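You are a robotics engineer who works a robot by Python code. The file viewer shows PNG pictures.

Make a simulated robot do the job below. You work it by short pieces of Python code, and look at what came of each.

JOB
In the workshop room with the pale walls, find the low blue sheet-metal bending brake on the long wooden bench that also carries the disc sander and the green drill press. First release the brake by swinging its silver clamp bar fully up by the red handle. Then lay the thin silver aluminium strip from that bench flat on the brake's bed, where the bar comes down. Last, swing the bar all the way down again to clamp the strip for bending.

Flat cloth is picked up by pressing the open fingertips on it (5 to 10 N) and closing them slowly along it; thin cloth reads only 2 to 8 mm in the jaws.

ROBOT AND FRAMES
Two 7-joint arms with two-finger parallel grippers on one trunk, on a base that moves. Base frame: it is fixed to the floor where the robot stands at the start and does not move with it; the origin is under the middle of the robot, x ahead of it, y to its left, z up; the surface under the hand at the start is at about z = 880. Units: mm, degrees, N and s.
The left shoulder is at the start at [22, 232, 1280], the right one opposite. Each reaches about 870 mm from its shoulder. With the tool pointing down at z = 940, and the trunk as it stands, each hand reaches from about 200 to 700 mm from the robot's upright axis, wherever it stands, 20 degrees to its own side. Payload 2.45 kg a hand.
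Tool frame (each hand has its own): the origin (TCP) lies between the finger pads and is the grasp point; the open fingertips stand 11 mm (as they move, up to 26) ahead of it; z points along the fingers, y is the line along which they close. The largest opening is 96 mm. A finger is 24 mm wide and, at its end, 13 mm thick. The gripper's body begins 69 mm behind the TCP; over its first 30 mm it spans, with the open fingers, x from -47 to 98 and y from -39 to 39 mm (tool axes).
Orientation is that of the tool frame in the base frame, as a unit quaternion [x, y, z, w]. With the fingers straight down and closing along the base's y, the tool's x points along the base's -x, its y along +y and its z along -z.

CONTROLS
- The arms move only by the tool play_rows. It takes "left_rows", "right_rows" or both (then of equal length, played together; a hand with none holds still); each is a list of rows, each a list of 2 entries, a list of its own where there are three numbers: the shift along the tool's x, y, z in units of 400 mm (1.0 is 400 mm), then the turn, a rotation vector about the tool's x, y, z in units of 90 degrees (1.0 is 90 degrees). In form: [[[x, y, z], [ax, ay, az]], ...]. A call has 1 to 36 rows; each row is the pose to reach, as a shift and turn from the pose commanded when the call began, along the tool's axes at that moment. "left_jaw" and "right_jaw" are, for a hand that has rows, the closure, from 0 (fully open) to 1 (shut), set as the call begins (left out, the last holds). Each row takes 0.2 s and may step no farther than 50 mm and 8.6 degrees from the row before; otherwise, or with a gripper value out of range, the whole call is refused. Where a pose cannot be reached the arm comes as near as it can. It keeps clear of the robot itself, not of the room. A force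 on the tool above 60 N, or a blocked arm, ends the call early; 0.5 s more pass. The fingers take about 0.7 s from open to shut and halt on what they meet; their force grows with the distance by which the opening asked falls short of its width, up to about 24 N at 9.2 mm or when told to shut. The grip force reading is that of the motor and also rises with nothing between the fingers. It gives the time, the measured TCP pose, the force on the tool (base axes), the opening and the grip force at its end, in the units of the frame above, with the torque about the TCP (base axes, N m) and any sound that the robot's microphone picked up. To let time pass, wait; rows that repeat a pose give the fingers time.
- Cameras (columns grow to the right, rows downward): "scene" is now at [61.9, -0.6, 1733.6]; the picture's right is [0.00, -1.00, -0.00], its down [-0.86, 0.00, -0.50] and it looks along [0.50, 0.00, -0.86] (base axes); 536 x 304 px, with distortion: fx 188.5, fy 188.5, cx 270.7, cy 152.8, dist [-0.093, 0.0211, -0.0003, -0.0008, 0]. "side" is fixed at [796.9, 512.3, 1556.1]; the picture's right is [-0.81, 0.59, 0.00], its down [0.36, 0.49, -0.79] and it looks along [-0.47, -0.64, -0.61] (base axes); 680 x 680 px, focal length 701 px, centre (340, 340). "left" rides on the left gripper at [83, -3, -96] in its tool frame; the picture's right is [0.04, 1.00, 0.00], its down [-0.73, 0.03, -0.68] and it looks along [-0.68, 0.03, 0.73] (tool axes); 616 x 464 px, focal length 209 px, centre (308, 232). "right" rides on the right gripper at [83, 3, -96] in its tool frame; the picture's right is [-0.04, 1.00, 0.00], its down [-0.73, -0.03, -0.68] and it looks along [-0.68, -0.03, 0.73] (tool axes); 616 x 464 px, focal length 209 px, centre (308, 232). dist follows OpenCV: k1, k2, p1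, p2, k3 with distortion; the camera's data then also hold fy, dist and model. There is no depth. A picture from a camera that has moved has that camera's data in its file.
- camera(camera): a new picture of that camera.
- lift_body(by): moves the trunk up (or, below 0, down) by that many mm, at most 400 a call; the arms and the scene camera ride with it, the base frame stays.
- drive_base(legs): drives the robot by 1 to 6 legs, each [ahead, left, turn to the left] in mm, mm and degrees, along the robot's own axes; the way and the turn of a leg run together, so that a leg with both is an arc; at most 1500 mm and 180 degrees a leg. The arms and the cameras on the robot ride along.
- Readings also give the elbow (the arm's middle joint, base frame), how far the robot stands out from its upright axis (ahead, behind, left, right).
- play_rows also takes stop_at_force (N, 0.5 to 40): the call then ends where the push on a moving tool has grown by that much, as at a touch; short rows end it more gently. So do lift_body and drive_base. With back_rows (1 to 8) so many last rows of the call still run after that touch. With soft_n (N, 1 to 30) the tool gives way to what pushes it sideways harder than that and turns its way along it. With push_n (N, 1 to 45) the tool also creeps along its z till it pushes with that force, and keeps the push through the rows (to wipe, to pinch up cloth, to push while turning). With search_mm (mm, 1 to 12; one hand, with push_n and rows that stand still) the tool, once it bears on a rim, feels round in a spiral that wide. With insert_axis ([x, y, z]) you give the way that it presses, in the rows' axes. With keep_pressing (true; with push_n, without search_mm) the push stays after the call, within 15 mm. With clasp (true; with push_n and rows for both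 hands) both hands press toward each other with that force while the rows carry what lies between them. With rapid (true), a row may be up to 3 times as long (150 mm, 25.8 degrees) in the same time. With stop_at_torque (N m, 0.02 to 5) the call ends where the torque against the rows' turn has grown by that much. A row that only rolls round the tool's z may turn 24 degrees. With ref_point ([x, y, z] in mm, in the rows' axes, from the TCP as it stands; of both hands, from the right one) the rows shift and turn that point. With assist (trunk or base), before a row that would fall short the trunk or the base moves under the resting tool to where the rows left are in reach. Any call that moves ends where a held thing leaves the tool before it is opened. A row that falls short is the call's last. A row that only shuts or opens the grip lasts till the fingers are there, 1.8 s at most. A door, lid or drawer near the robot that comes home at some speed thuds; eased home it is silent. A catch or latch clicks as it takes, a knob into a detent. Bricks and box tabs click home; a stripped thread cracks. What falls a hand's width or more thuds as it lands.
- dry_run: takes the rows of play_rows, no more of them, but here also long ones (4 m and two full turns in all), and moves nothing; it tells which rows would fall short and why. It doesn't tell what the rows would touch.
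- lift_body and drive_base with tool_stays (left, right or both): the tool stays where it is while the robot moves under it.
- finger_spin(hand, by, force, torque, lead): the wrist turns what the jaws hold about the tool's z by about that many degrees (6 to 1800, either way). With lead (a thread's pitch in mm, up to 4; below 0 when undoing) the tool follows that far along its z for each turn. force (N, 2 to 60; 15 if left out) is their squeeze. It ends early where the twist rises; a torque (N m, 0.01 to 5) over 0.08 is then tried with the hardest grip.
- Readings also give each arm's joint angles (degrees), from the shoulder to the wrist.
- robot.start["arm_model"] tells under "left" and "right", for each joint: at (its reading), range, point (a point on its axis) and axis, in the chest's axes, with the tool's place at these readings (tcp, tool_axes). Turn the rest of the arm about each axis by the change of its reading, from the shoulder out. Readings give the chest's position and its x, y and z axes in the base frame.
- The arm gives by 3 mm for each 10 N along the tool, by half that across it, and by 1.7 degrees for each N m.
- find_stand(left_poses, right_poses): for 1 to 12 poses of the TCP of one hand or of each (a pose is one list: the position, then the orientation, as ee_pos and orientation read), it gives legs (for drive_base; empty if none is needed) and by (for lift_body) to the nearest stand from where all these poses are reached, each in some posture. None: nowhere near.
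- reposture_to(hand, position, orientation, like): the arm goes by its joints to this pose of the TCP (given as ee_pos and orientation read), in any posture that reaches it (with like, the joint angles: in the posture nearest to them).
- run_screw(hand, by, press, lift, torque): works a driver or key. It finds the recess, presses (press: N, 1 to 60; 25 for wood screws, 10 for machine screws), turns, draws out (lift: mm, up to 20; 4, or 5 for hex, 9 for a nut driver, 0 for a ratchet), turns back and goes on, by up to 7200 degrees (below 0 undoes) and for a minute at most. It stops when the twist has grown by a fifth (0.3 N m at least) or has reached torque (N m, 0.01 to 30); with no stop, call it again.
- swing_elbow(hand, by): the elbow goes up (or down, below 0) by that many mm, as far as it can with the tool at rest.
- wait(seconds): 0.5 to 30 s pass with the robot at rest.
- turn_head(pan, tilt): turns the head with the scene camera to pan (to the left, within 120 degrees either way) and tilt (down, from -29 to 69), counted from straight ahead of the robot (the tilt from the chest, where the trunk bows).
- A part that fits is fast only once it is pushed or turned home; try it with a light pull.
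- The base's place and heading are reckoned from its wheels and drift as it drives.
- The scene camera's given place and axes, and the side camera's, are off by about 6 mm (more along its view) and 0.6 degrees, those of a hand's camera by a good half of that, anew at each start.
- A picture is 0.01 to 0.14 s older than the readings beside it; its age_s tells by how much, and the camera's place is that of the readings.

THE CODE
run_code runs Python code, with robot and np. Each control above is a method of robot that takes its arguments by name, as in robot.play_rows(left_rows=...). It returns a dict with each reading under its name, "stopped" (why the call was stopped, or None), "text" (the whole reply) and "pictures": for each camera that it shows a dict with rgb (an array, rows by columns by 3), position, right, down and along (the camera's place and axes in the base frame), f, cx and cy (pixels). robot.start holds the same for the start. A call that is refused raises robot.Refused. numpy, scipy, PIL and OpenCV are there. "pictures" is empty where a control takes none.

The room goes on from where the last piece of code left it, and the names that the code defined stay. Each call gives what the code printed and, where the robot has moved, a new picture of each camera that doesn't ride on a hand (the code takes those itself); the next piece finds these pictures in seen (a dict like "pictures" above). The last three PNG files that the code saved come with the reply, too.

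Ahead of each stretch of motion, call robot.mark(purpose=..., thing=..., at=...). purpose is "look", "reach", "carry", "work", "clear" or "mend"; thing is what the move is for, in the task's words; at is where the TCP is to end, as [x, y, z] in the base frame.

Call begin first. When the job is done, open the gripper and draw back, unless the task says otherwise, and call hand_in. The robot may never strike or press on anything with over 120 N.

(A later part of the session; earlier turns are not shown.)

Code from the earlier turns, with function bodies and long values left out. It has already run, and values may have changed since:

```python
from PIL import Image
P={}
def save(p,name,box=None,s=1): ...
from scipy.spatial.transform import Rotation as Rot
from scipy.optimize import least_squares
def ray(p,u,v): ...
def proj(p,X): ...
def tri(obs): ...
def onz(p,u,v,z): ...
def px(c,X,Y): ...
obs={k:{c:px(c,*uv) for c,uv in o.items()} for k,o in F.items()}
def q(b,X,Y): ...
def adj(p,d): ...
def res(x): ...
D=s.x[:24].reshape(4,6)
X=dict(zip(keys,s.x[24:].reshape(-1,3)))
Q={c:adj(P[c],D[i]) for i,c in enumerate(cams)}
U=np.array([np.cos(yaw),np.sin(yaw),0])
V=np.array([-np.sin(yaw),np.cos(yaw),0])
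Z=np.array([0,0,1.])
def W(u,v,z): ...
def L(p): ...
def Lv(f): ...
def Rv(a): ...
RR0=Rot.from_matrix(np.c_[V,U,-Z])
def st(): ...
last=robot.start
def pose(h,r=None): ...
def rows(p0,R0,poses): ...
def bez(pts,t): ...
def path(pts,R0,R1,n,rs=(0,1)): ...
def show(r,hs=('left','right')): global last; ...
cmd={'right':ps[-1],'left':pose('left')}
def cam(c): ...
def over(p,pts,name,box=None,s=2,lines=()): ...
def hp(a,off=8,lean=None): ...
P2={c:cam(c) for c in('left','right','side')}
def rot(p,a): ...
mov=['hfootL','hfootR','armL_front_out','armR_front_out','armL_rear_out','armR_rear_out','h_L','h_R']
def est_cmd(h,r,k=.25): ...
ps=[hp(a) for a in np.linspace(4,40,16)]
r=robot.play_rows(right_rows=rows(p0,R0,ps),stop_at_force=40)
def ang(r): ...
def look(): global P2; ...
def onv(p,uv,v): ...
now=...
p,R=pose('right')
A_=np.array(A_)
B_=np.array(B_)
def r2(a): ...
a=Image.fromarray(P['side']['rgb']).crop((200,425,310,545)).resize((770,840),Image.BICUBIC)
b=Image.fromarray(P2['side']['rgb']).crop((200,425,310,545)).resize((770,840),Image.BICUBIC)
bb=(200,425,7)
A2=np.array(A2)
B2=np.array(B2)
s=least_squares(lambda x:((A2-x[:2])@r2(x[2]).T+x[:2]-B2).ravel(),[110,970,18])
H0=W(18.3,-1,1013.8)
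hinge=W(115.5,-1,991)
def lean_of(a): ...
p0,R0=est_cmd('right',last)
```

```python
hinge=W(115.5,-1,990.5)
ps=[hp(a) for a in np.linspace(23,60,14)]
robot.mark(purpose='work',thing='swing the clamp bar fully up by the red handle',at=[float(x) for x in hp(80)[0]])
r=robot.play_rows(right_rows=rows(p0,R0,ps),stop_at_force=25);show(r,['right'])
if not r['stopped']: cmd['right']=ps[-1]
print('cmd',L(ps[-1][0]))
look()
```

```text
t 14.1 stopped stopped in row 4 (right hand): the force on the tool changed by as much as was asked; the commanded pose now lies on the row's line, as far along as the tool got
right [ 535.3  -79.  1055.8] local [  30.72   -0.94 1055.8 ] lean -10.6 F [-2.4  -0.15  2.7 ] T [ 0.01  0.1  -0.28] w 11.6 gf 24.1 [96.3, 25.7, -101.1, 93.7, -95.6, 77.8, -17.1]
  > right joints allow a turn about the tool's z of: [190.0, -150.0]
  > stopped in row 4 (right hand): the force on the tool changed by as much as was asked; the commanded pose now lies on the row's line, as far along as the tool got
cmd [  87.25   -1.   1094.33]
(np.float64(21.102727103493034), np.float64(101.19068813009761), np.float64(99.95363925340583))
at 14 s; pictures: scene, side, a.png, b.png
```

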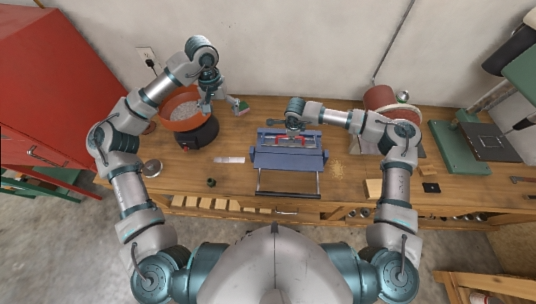

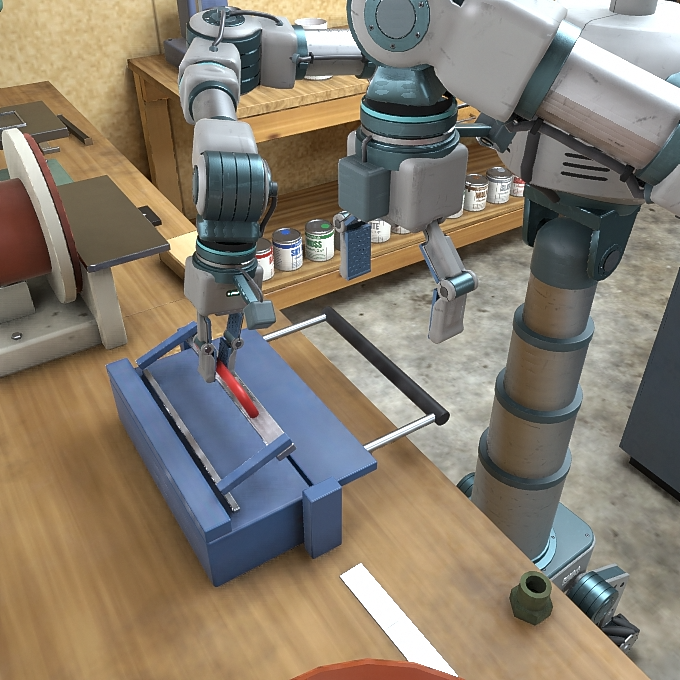

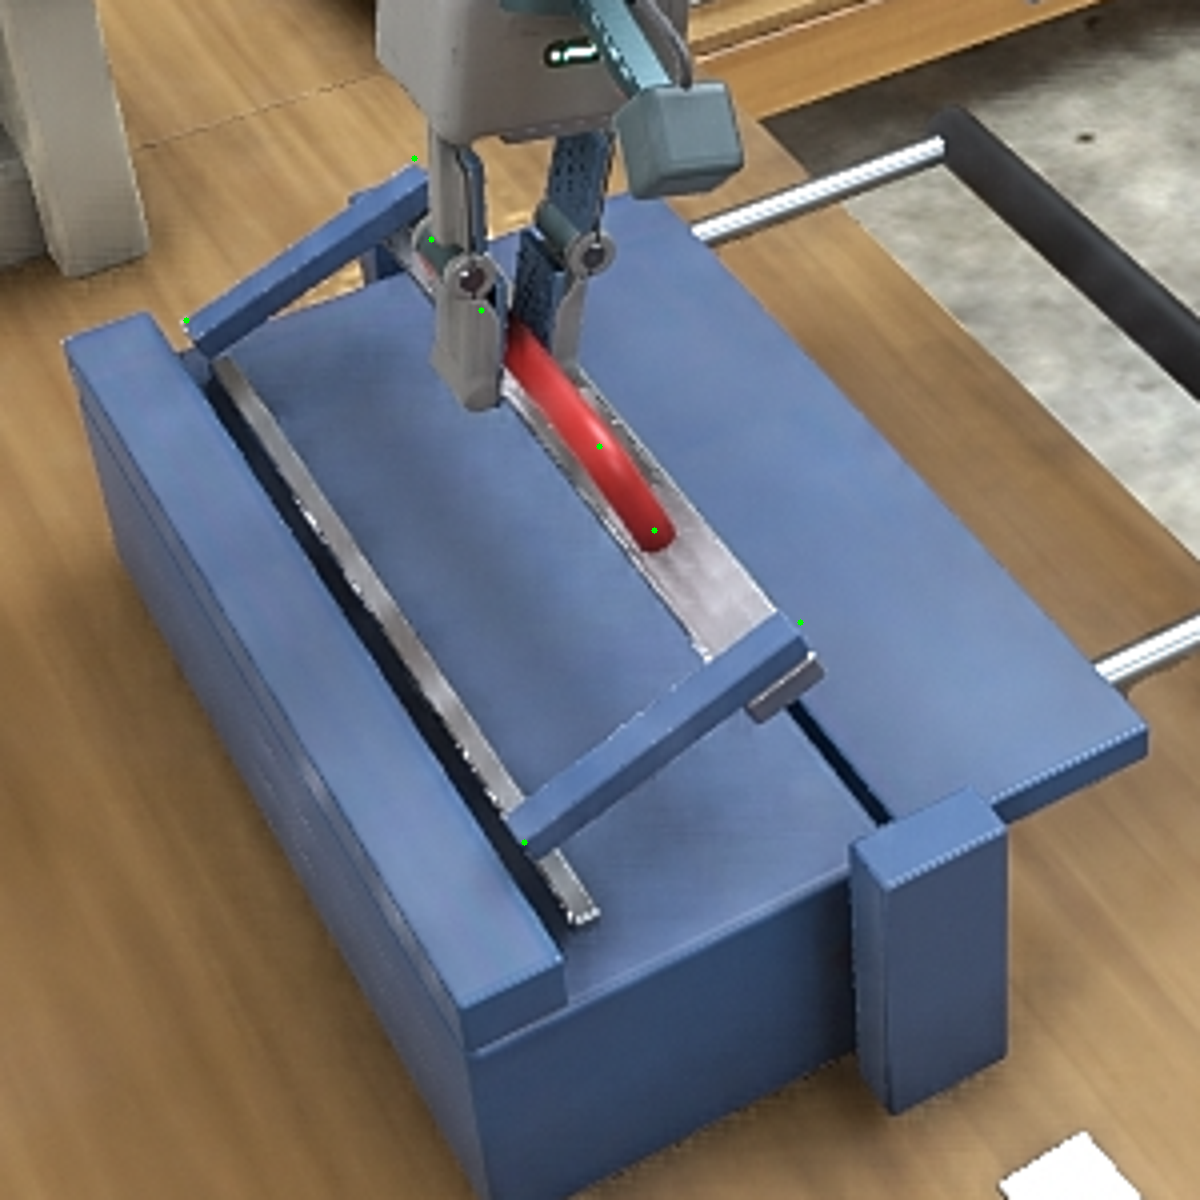

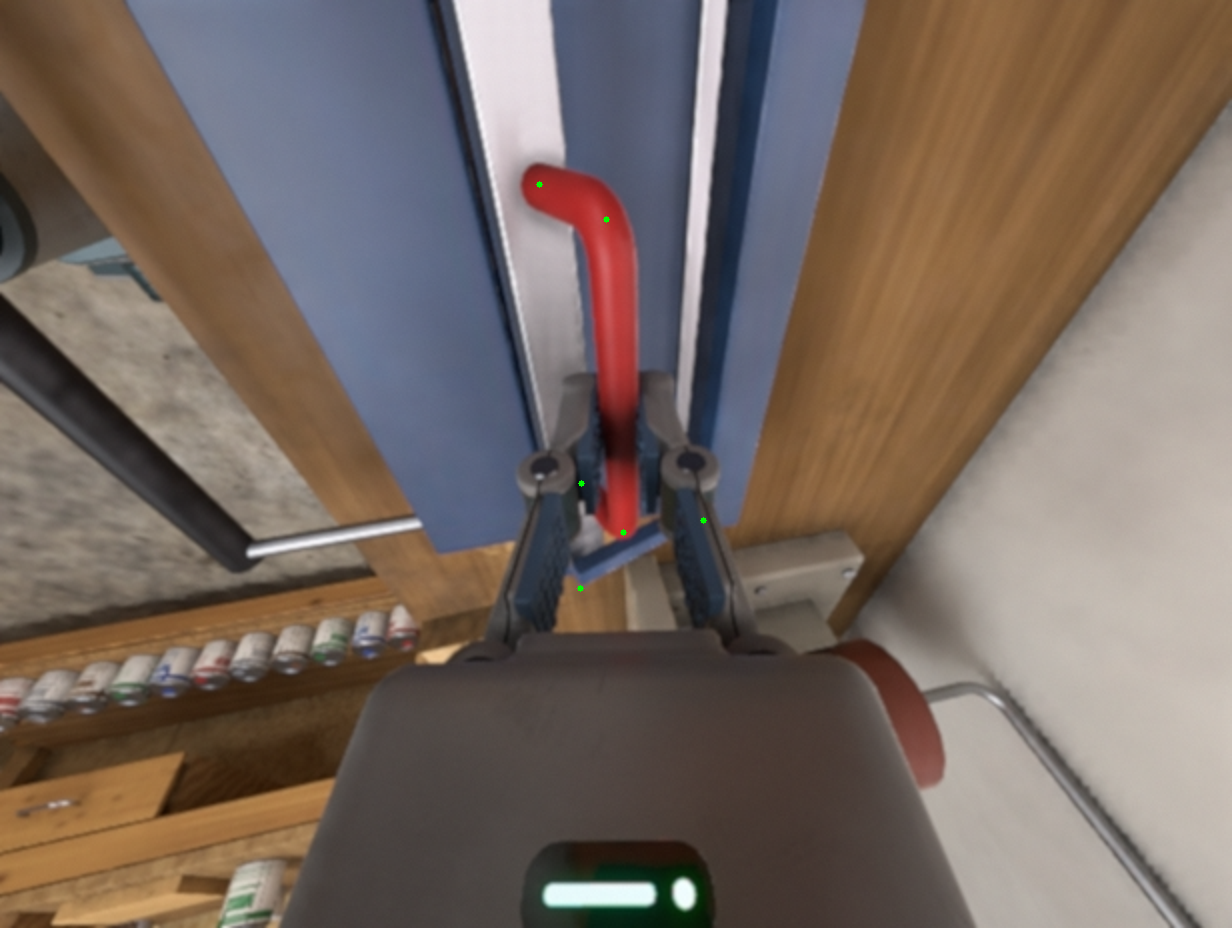

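```python
p0,R0=est_cmd('right',last)
def lean_of(a): return min(-10.6+(a-21)*.3,2)
H0=W(17.3,-1,1014)
ps=[hp(a) for a in list(np.arange(22.5,34,1.5))+list(np.arange(35,46,2.))]
r=robot.play_rows(right_rows=rows(p0,R0,ps),stop_at_force=36);show(r,['right'])
if not r['stopped']: cmd['right']=ps[-1]
print('cmd',L(ps[-1][0]))
look()
```

```text
t 17.2 stopped None
right [ 556.8  -79.2 1077.8] local [  52.19    0.23 1077.8 ] lean -2.0 F [-27.74  -1.87  -9.7 ] T [ 0.02  0.35 -0.44] w 11.6 gf 24.1 [96.3, 21.3, -98.1, 79.1, -85.4, 84.4, -29.3]
  > right joints allow a turn about the tool's z of: [200.0, -140.0]
cmd [  62.2    -1.   1084.54]
(np.float64(38.06768699622871), np.float64(101.29808243068304), np.float64(100.9727190878804))
at 17 s; pictures: scene, side, a.png, b.png
```

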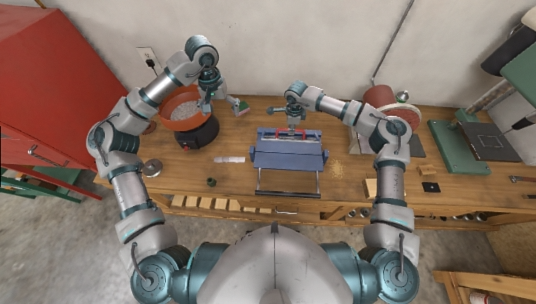

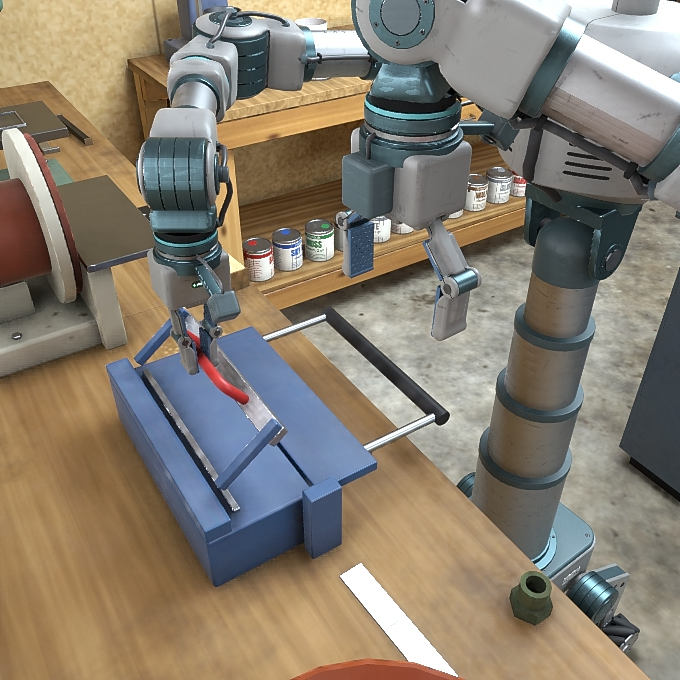

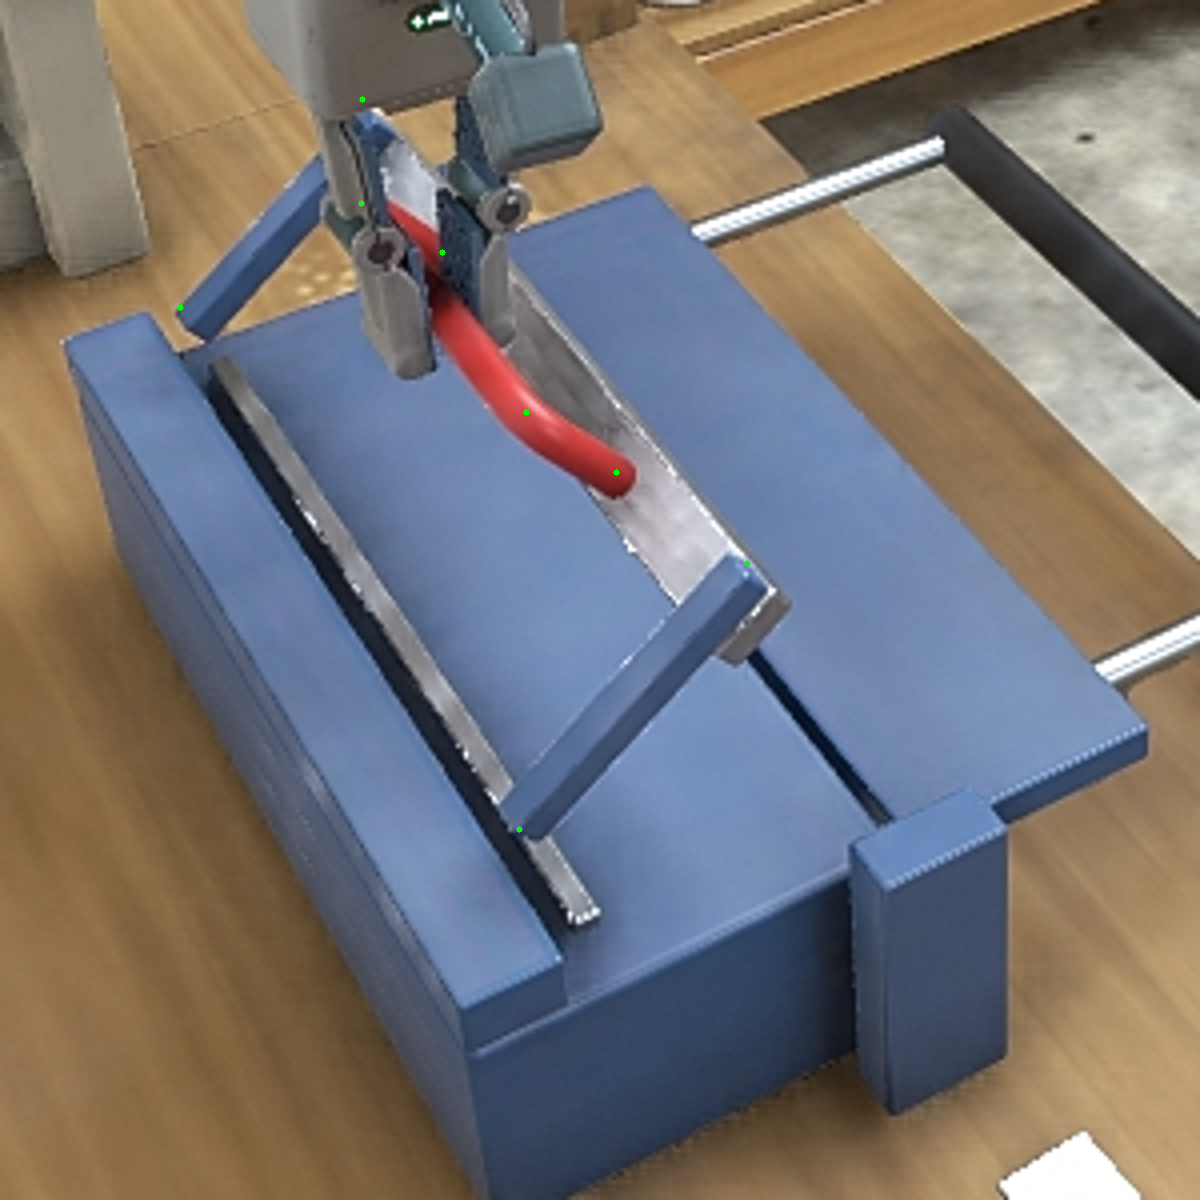

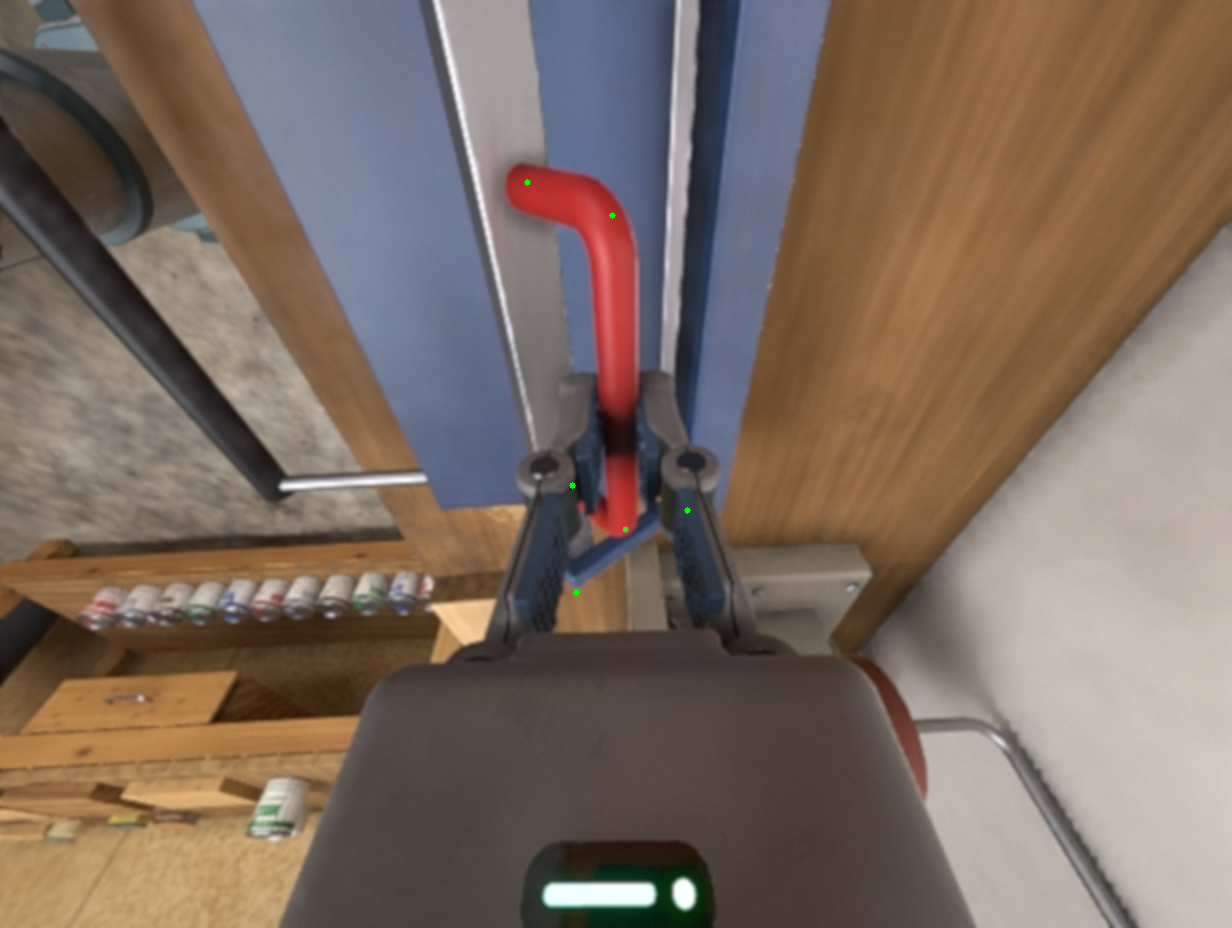

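```python
p0,R0=cmd['right']
def lean_of(a): return min(-10.6+(a-21)*.3,0)
ps=[hp(a) for a in np.arange(47.5,101,2.5)]
r=robot.play_rows(right_rows=rows(p0,R0,ps),stop_at_force=14);show(r,['right'])
if not r['stopped']: cmd['right']=ps[-1]
print('cmd',L(ps[-1][0]))
look()
```

```text
t 20.2 stopped stopped in row 12 (right hand): the force on the tool changed by as much as was asked; the commanded pose now lies on the row's line, as far along as the tool got
right [ 604.9  -84.2 1101.2] local [ 100.51   -1.69 1101.2 ] lean 1.4 F [ 0.74 -0.65  6.4 ] T [ 0.    0.1  -0.21] w 11.6 gf 24.2 [96.6, 14.0, -96.4, 59.6, -81.9, 90.1, -40.8]
  > right joints allow a turn about the tool's z of: [210.0, -130.0]
  > stopped in row 12 (right hand): the force on the tool changed by as much as was asked; the commanded pose now lies on the row's line, as far along as the tool got
cmd [ 155.7    -1.   1091.13]
(np.float64(68.1292042550747), np.float64(103.81996010580066), np.float64(100.9727190878804))
at 20 s; pictures: scene, side, a.png, b.png
```

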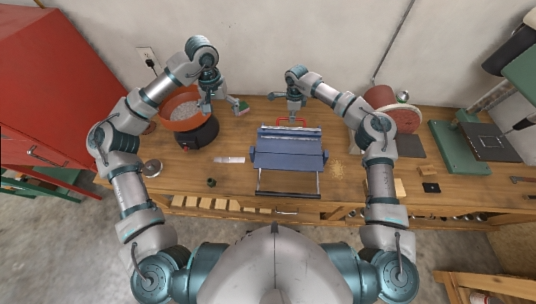

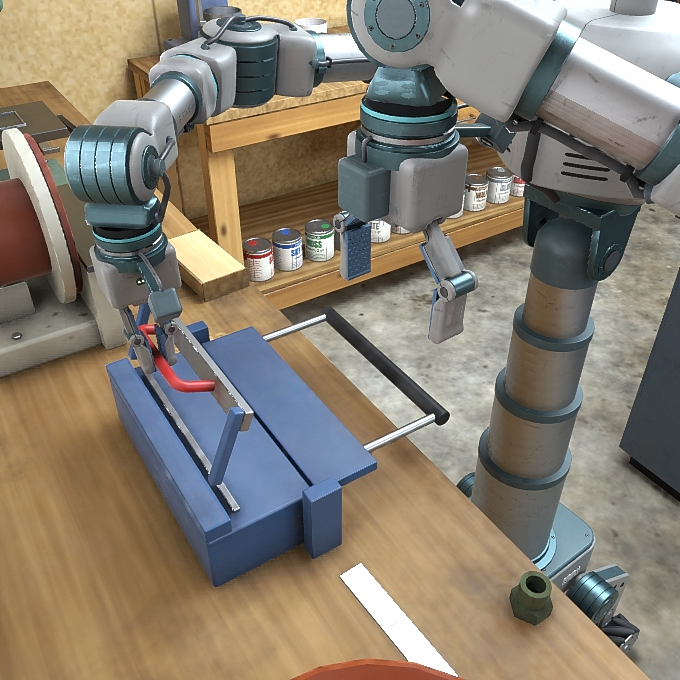

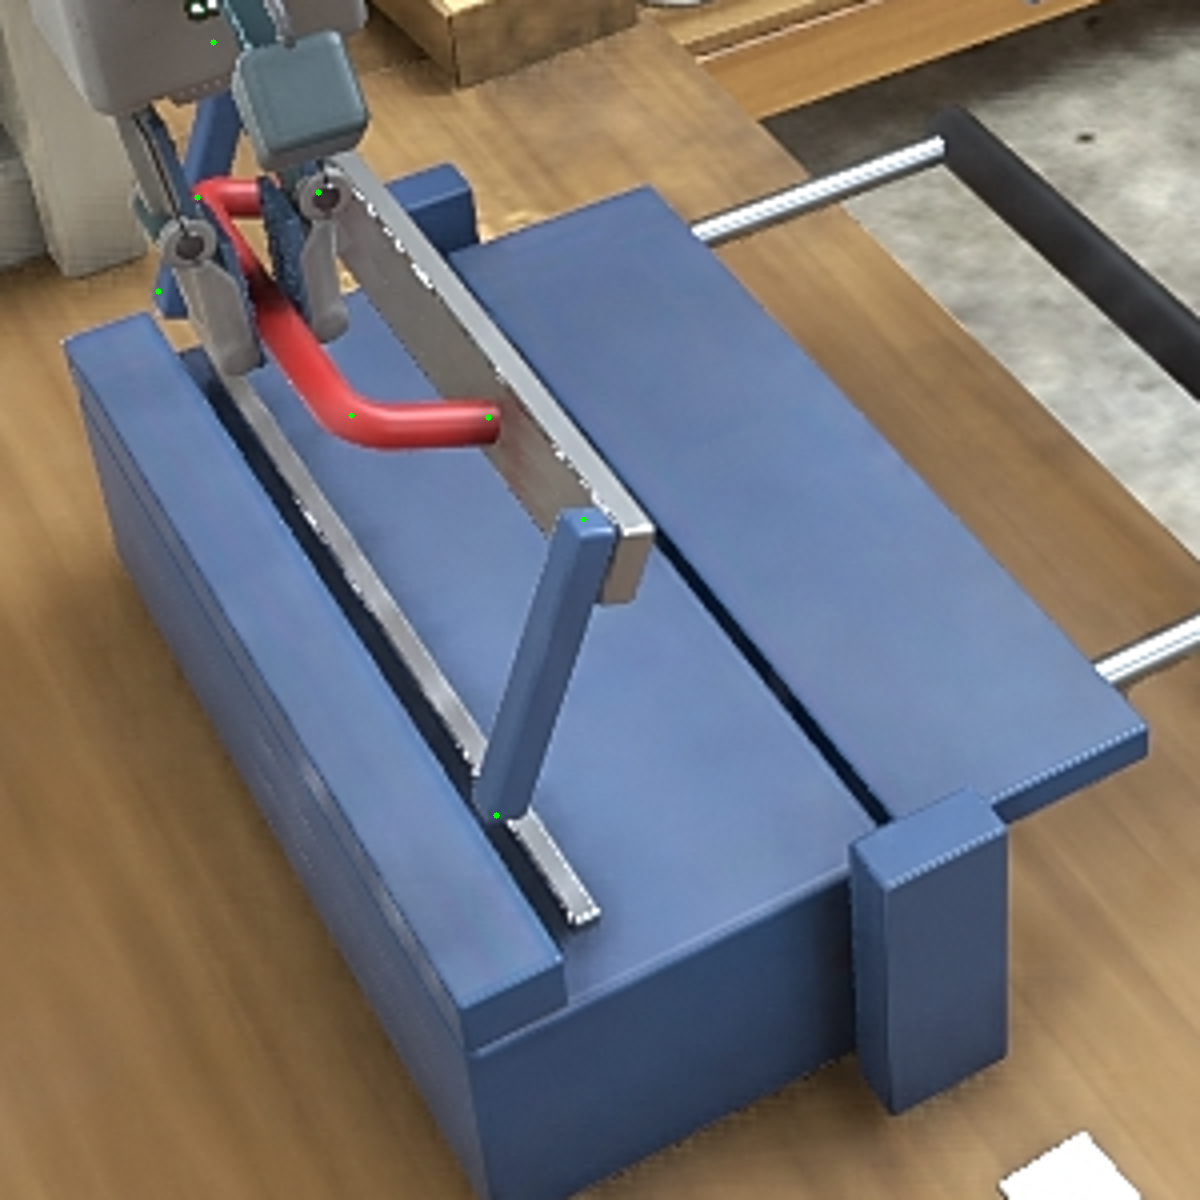

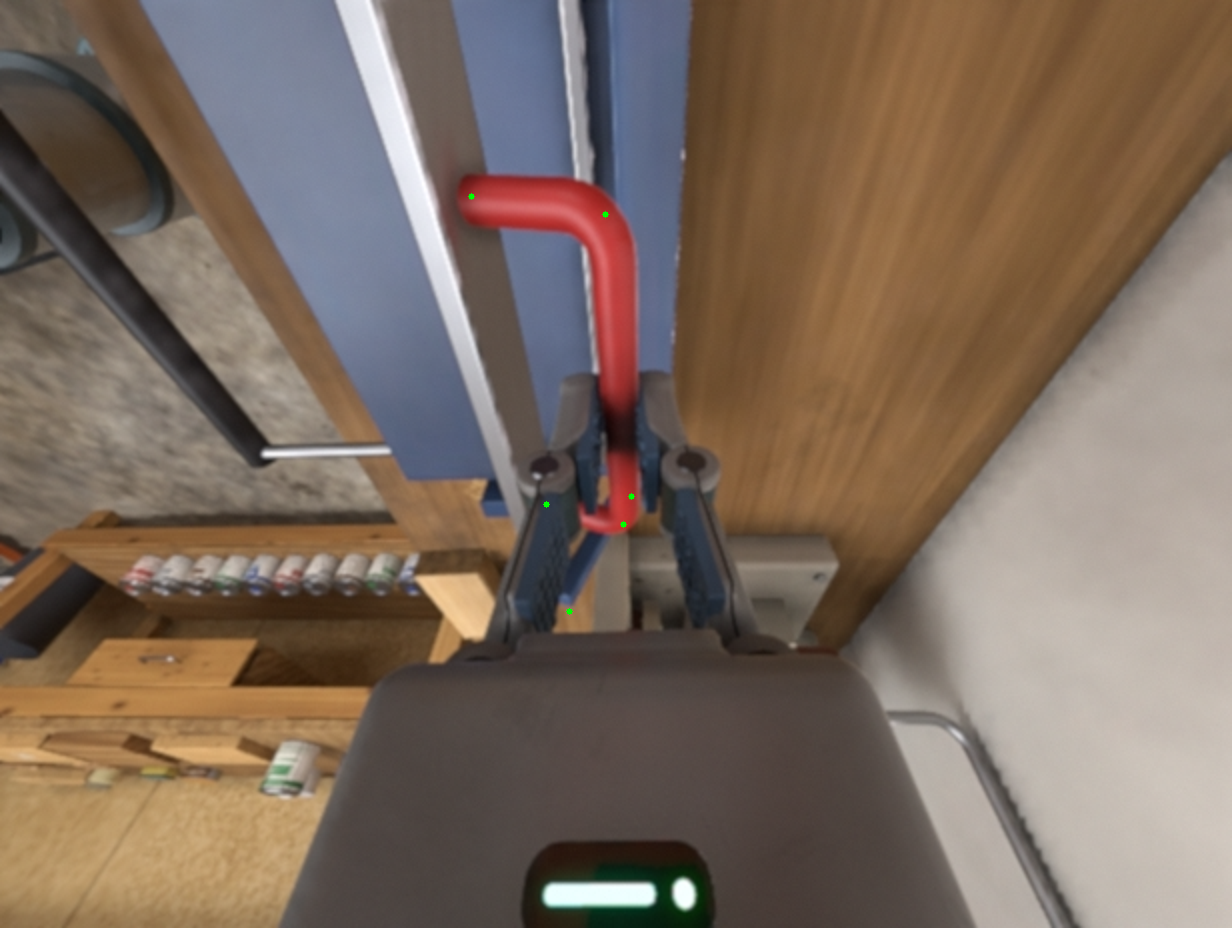

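```python
p0,R0=est_cmd('right',last)
p,R=pose('right');hnow=p+R.apply([0,0,8])
hinge=W(117,-1,990.5)
a0=67.5
H0=hinge+Rv(-a0).apply(hnow-hinge);print(L(H0))
def lean_of(a): return 0.5
ps=[hp(a) for a in np.arange(69.5,101,2.)]
r=robot.play_rows(right_rows=rows(p0,R0,ps),stop_at_force=36);show(r,['right'])
if not r['stopped']: cmd['right']=ps[-1]
print('cmd',L(ps[-1][0]))
look()
```

```text
[  15.73   -1.76 1014.38]
t 23.0 stopped stopped in row 12 (right hand): the force on the tool changed by as much as was asked; the commanded pose now lies on the row's line, as far along as the tool got
right [ 626.2  -84.4 1103.9] local [ 121.78   -0.53 1103.9 ] lean 2.8 F [-12.54  -2.91   4.5 ] T [-0.19  0.29 -0.3 ] w 11.6 gf 24.1 [95.7, 8.4, -96.0, 46.2, -81.4, 92.3, -48.4]
  > right joints allow a turn about the tool's z of: [220.0, -120.0]
  > stopped in row 12 (right hand): the force on the tool changed by as much as was asked; the commanded pose now lies on the row's line, as far along as the tool got
cmd [ 157.34   -1.76 1094.44]
(np.float64(79.11415634119798), np.float64(105.50179432287906), np.float64(104.04999175510332))
at 23 s; pictures: scene, side, a.png, b.png
```

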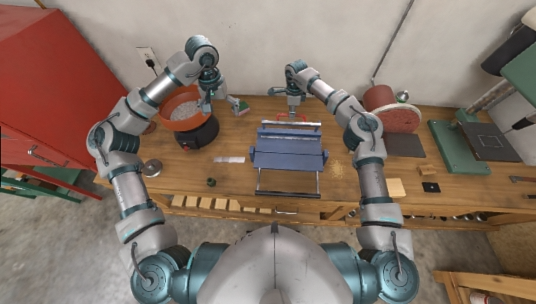

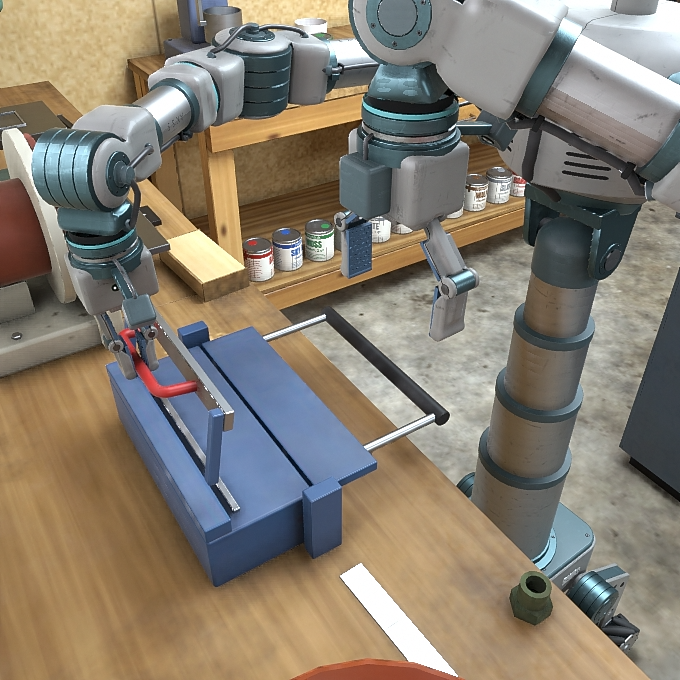

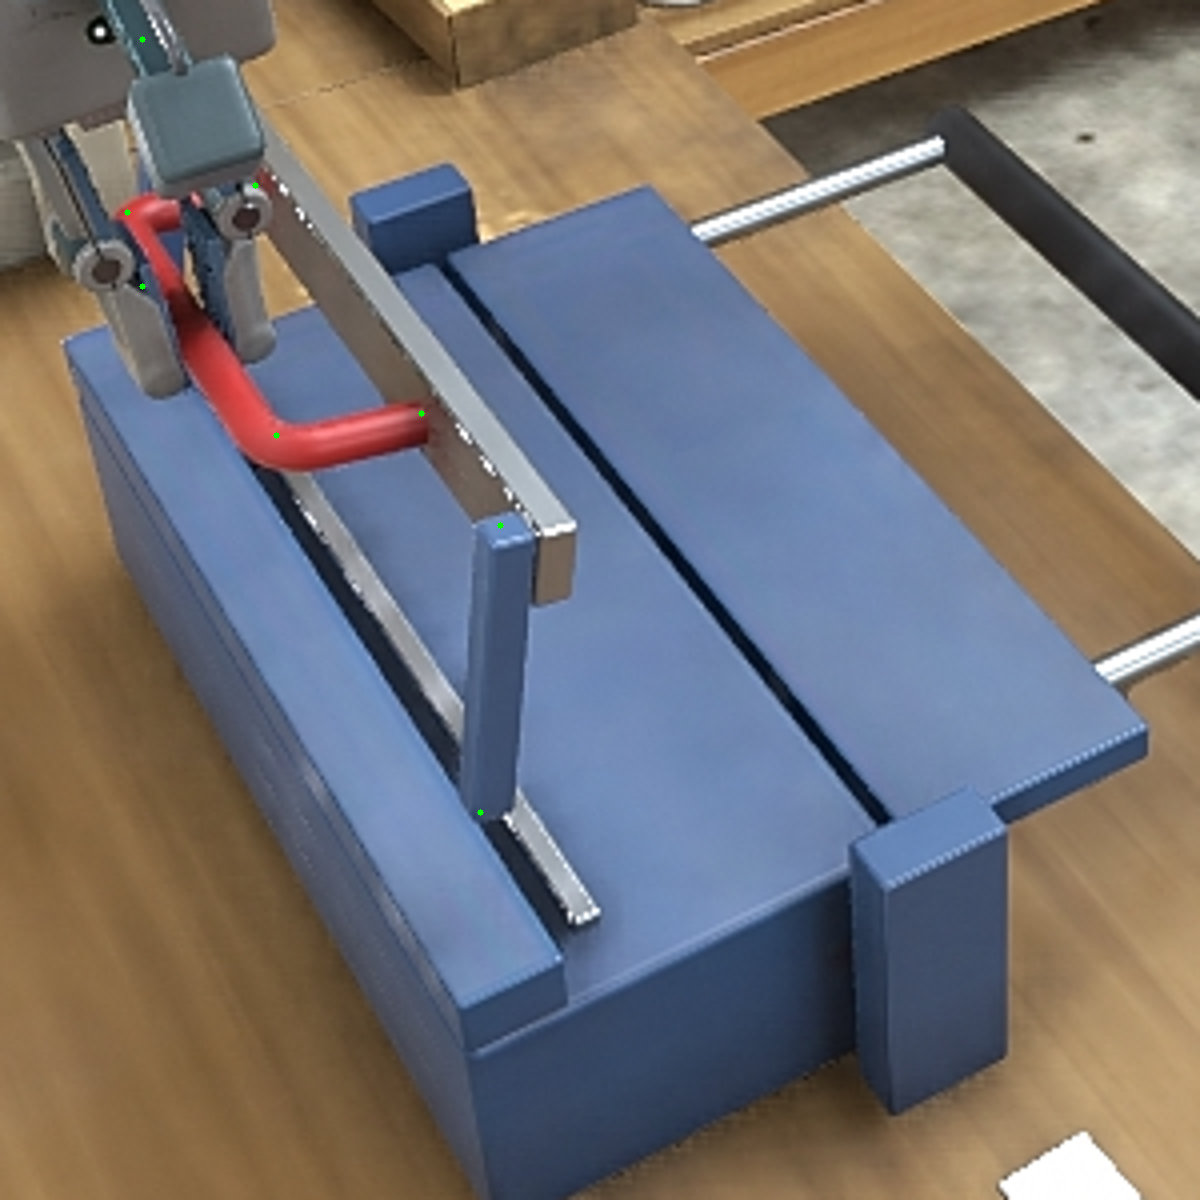

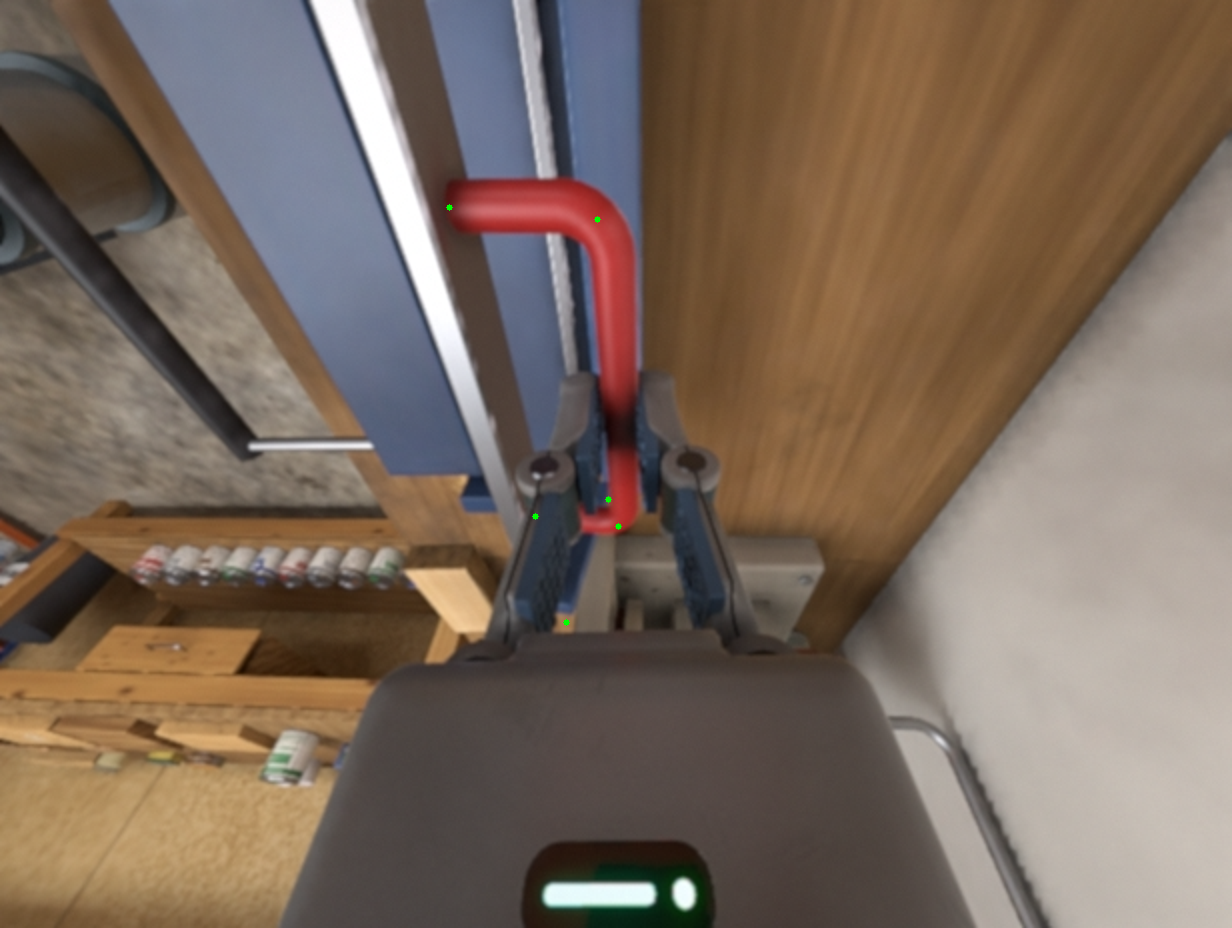

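```python
pm,Rm=pose('right');Hup=pm+Rm.apply([0,0,8]);print(L(Hup))
Pup=P2
p0=pm+U*4-Z*1.5;R0=Rv(1.5)*RR0
Rp=Rv(-4)*RR0
park=W(85,-205,1200)
ps=[(pm,R0),(pm+Z*1,R0)]+path([pm+Z*1,pm+Z*85,pm+Z*100,park],R0,Rp,11,rs=(.25,1))
rw=rows(p0,R0,ps)
d=robot.dry_run(right_rows=rw)['text'];print(d)
# clearance: sander disc, tumbler bowl
print('sander table corner',tri([(P['side'],169,247),(P['right'],213,114)]))
for z in(1040,1080,1120): print(z,onz(Q['side'],366,659,z),onz(Q['left'],360,247,z),onz(Q['right'],522,241,z),onz(Q['left'],420,186,z),onz(Q['right'],570,186,z))
if d.startswith('every'):
    robot.mark(purpose='clear',thing='red handle of the clamp bar',at=[float(x) for x in park])
    r=robot.play_rows(right_rows=rw,right_jaw=0.69);show(r);cmd['right']=ps[-1];print(ps[-1][0])
    P3={c:cam(c) for c in('left','right','side')}
    over(adj(P3['side'],D[0]),[rot(X[k],79.1) for k in mov],'a.png',(90,280,390,580),4)
    save(P3['left'],'b.png',None,2)
```

```text
[ 121.39   -0.64 1095.91]
every row is in reach
sander table corner (array([ 457.86, -385.39, 1025.71]), [0.7, 0.7])
1040 [ 616.68  301.37 1040.  ] [ 742.07  302.64 1040.  ] [ 781.93  321.6  1040.  ] [ 586.35  373.63 1040.  ] [ 619.03  315.67 1040.  ]
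1080 [ 630.58  318.05 1080.  ] [ 700.25  285.86 1080.  ] [ 739.11  265.18 1080.  ] [ 564.12  347.92 1080.  ] [ 593.17  259.86 1080.  ]
1120 [ 644.49  334.73 1120.  ] [ 658.42  269.08 1120.  ] [ 696.3   208.76 1120.  ] [ 541.89  322.2  1120.  ] [ 567.31  204.06 1120.  ]
t 26.1 stopped None
left [ 491.9  175.1 1263. ] local [ -28.81  249.87 1263.  ] lean 0.1 F [-0.49 -0.23 -0.6 ] T [-0.01  0.01  0.02] w 95.8 gf 0.1 [104.0, 36.2, -76.9, 91.1, -78.0, 110.6, -121.6]
right [ 577.8 -286.7 1198.5] local [  86.39 -205.5  1198.5 ] lean -3.2 F [ 0.13 -0.49 -0.9 ] T [-0.02  0.04 -0.02] w 29.3 gf 0.0 [105.6, 41.9, -92.7, 76.5, -83.0, 97.3, -51.9]
  > right joints allow a turn about the tool's z of: [220.0, -120.0]
[ 576.44 -286.11 1200.  ]
at 26 s; pictures: scene, side, a.png, b.png
```

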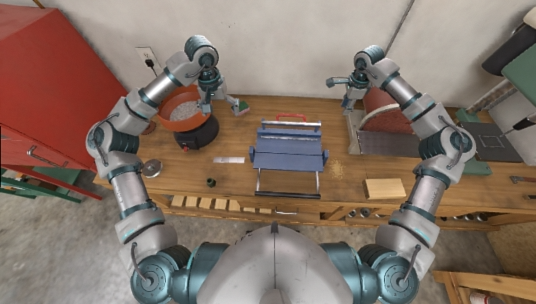

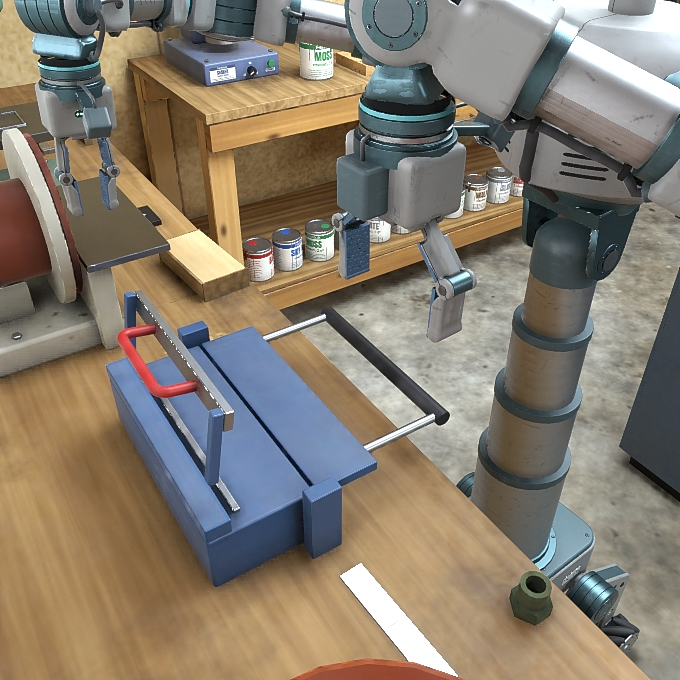

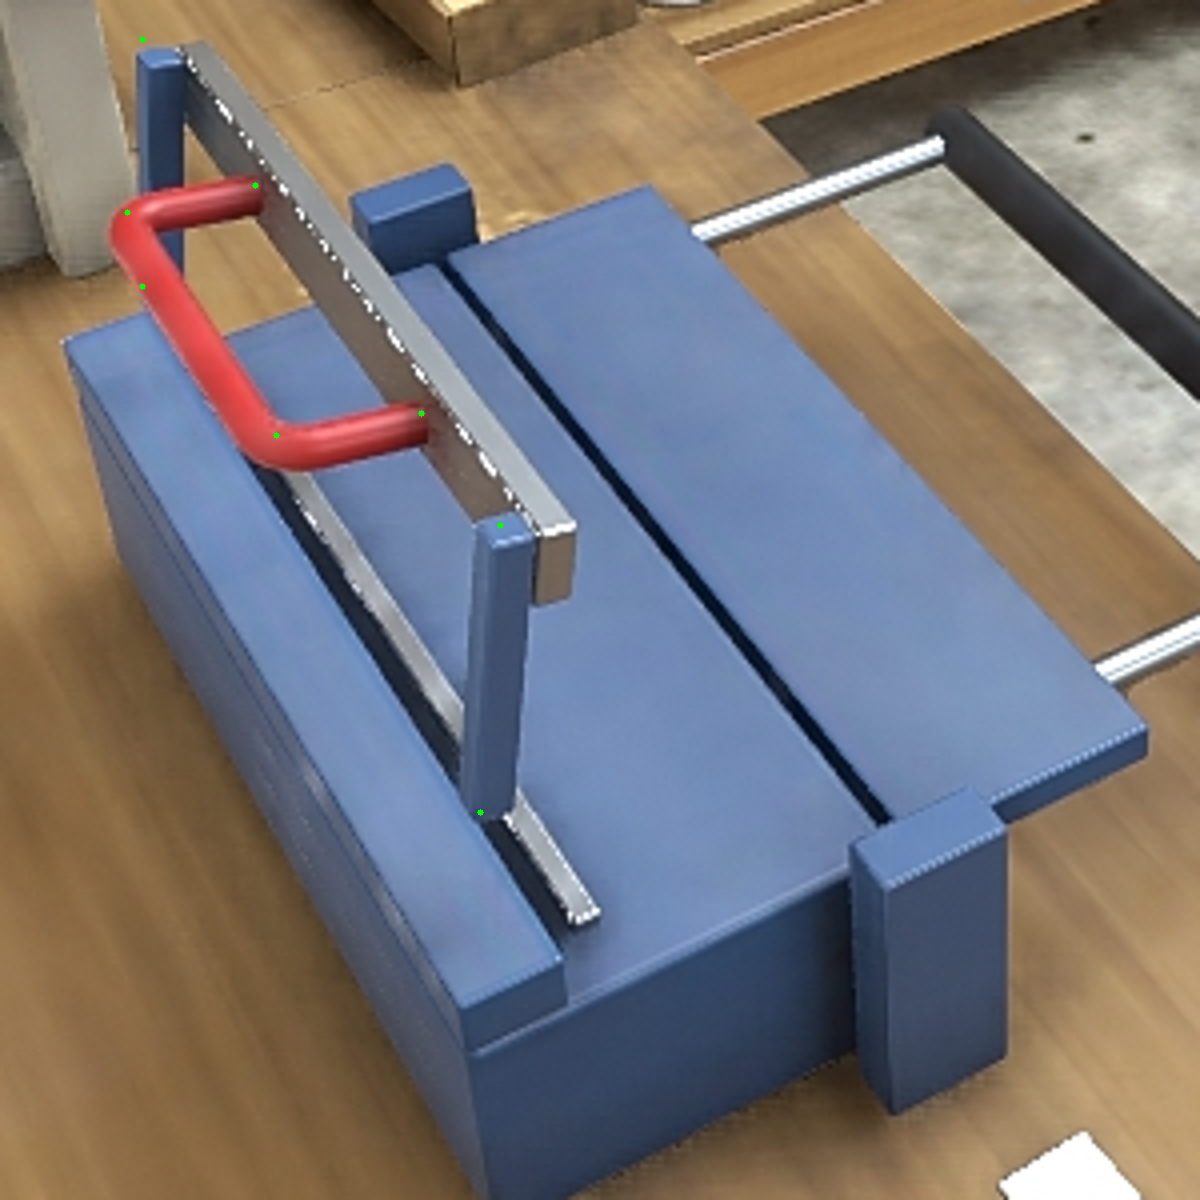

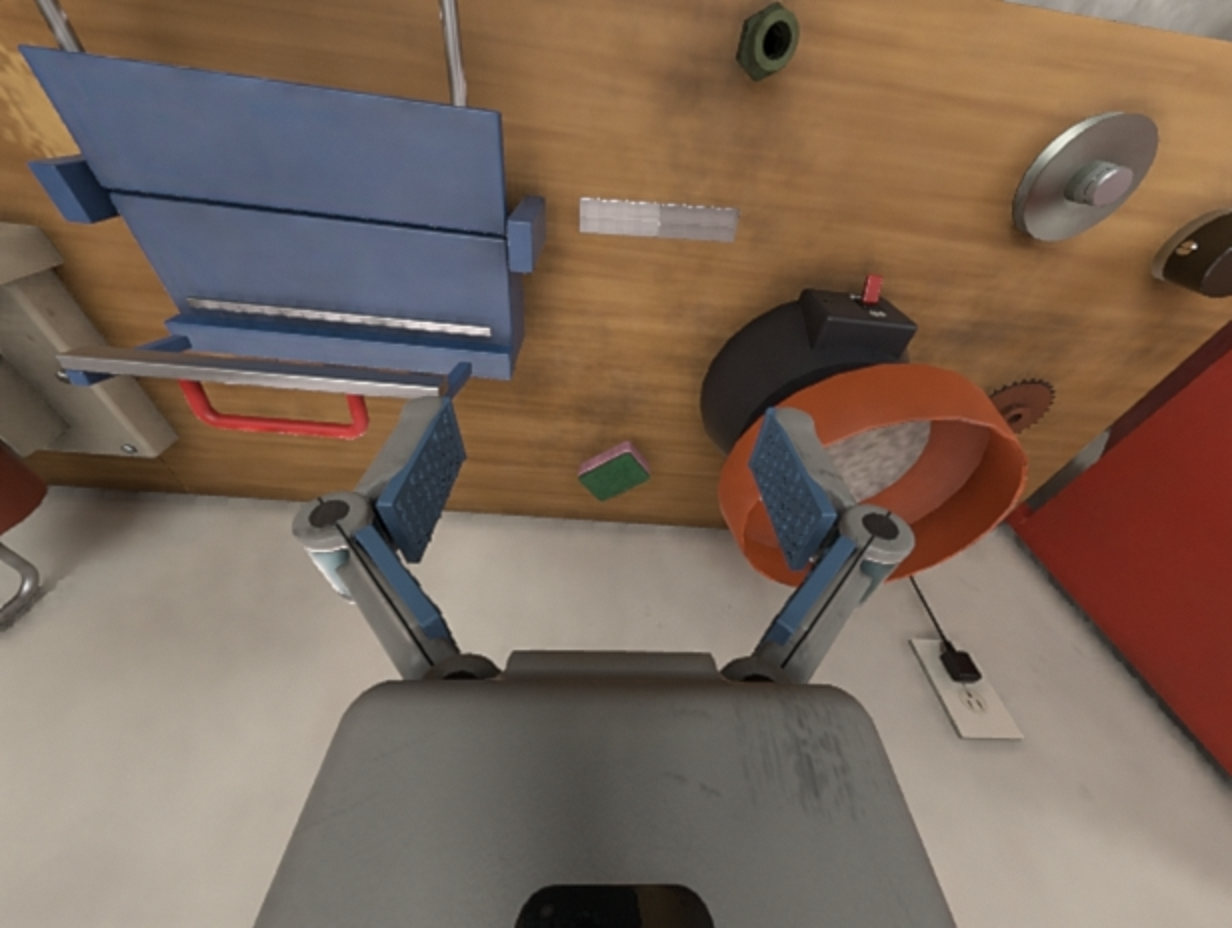

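```python
S=np.mean([X[k] for k in('s_nr','s_fr','s_nl','s_fl')],axis=0)
def RL(yawdeg): return Rot.from_euler('z',yawdeg,degrees=True)*Rot.from_matrix(np.c_[[0,-1,0],[-1,0,0],[0,0,-1]])
p0,R0=pose('left',robot.start)
pre=S+[0,0,70]
ps=path([p0,p0+[10,30,-90],pre+[0,0,150],pre],R0,RL(-.76),19,rs=(0,.88))
rw=rows(p0,R0,ps)
d=robot.dry_run(left_rows=rows(p0,R0,ps+[(S+[0,0,22],RL(-.76)),(S+[-20,0,160],RL(-.76)),(W(-10,0,1030),RL(-3.66)),(W(18,0,980),RL(-3.66))]))['text'];print(d)
if d.startswith('every'):
    robot.mark(purpose='reach',thing='thin silver aluminium strip',at=[float(x) for x in S+[0,0,22]])
    r=robot.play_rows(left_rows=rw,left_jaw=0.55);show(r);cmd['left']=ps[-1];print(ps[-1][0])
    P4={c:cam(c) for c in('left','right','side')}
    over(P4['left'],[X[k] for k in('s_nr','s_fr','s_nl','s_fl')]+[S],'a.png',s=2.5)
```

```text
every row is in reach
t 31.0 stopped None
left [512.5 222.4 953. ] local [-11.27 298.39 953.  ] lean 0.1 F [-0.86 -0.66 -0.1 ] T [ 0.01 -0.01 -0.02] w 42.6 gf 0.0 [82.2, 42.8, -97.9, 92.8, -97.0, 76.9, -39.4]
right [ 578.1 -286.7 1199. ] local [  86.69 -205.48 1199.  ] lean -3.2 F [ 0.36  0.62 -0.2 ] T [ 0.01  0.01 -0.01] w 29.3 gf 0.1 [105.6, 41.9, -92.7, 76.3, -83.1, 97.3, -52.0]
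  > left joints allow a turn about the tool's z of: [130.0, -210.0]
[512.09 222.31 950.29]
at 31 s; pictures: scene, side, a.png
```

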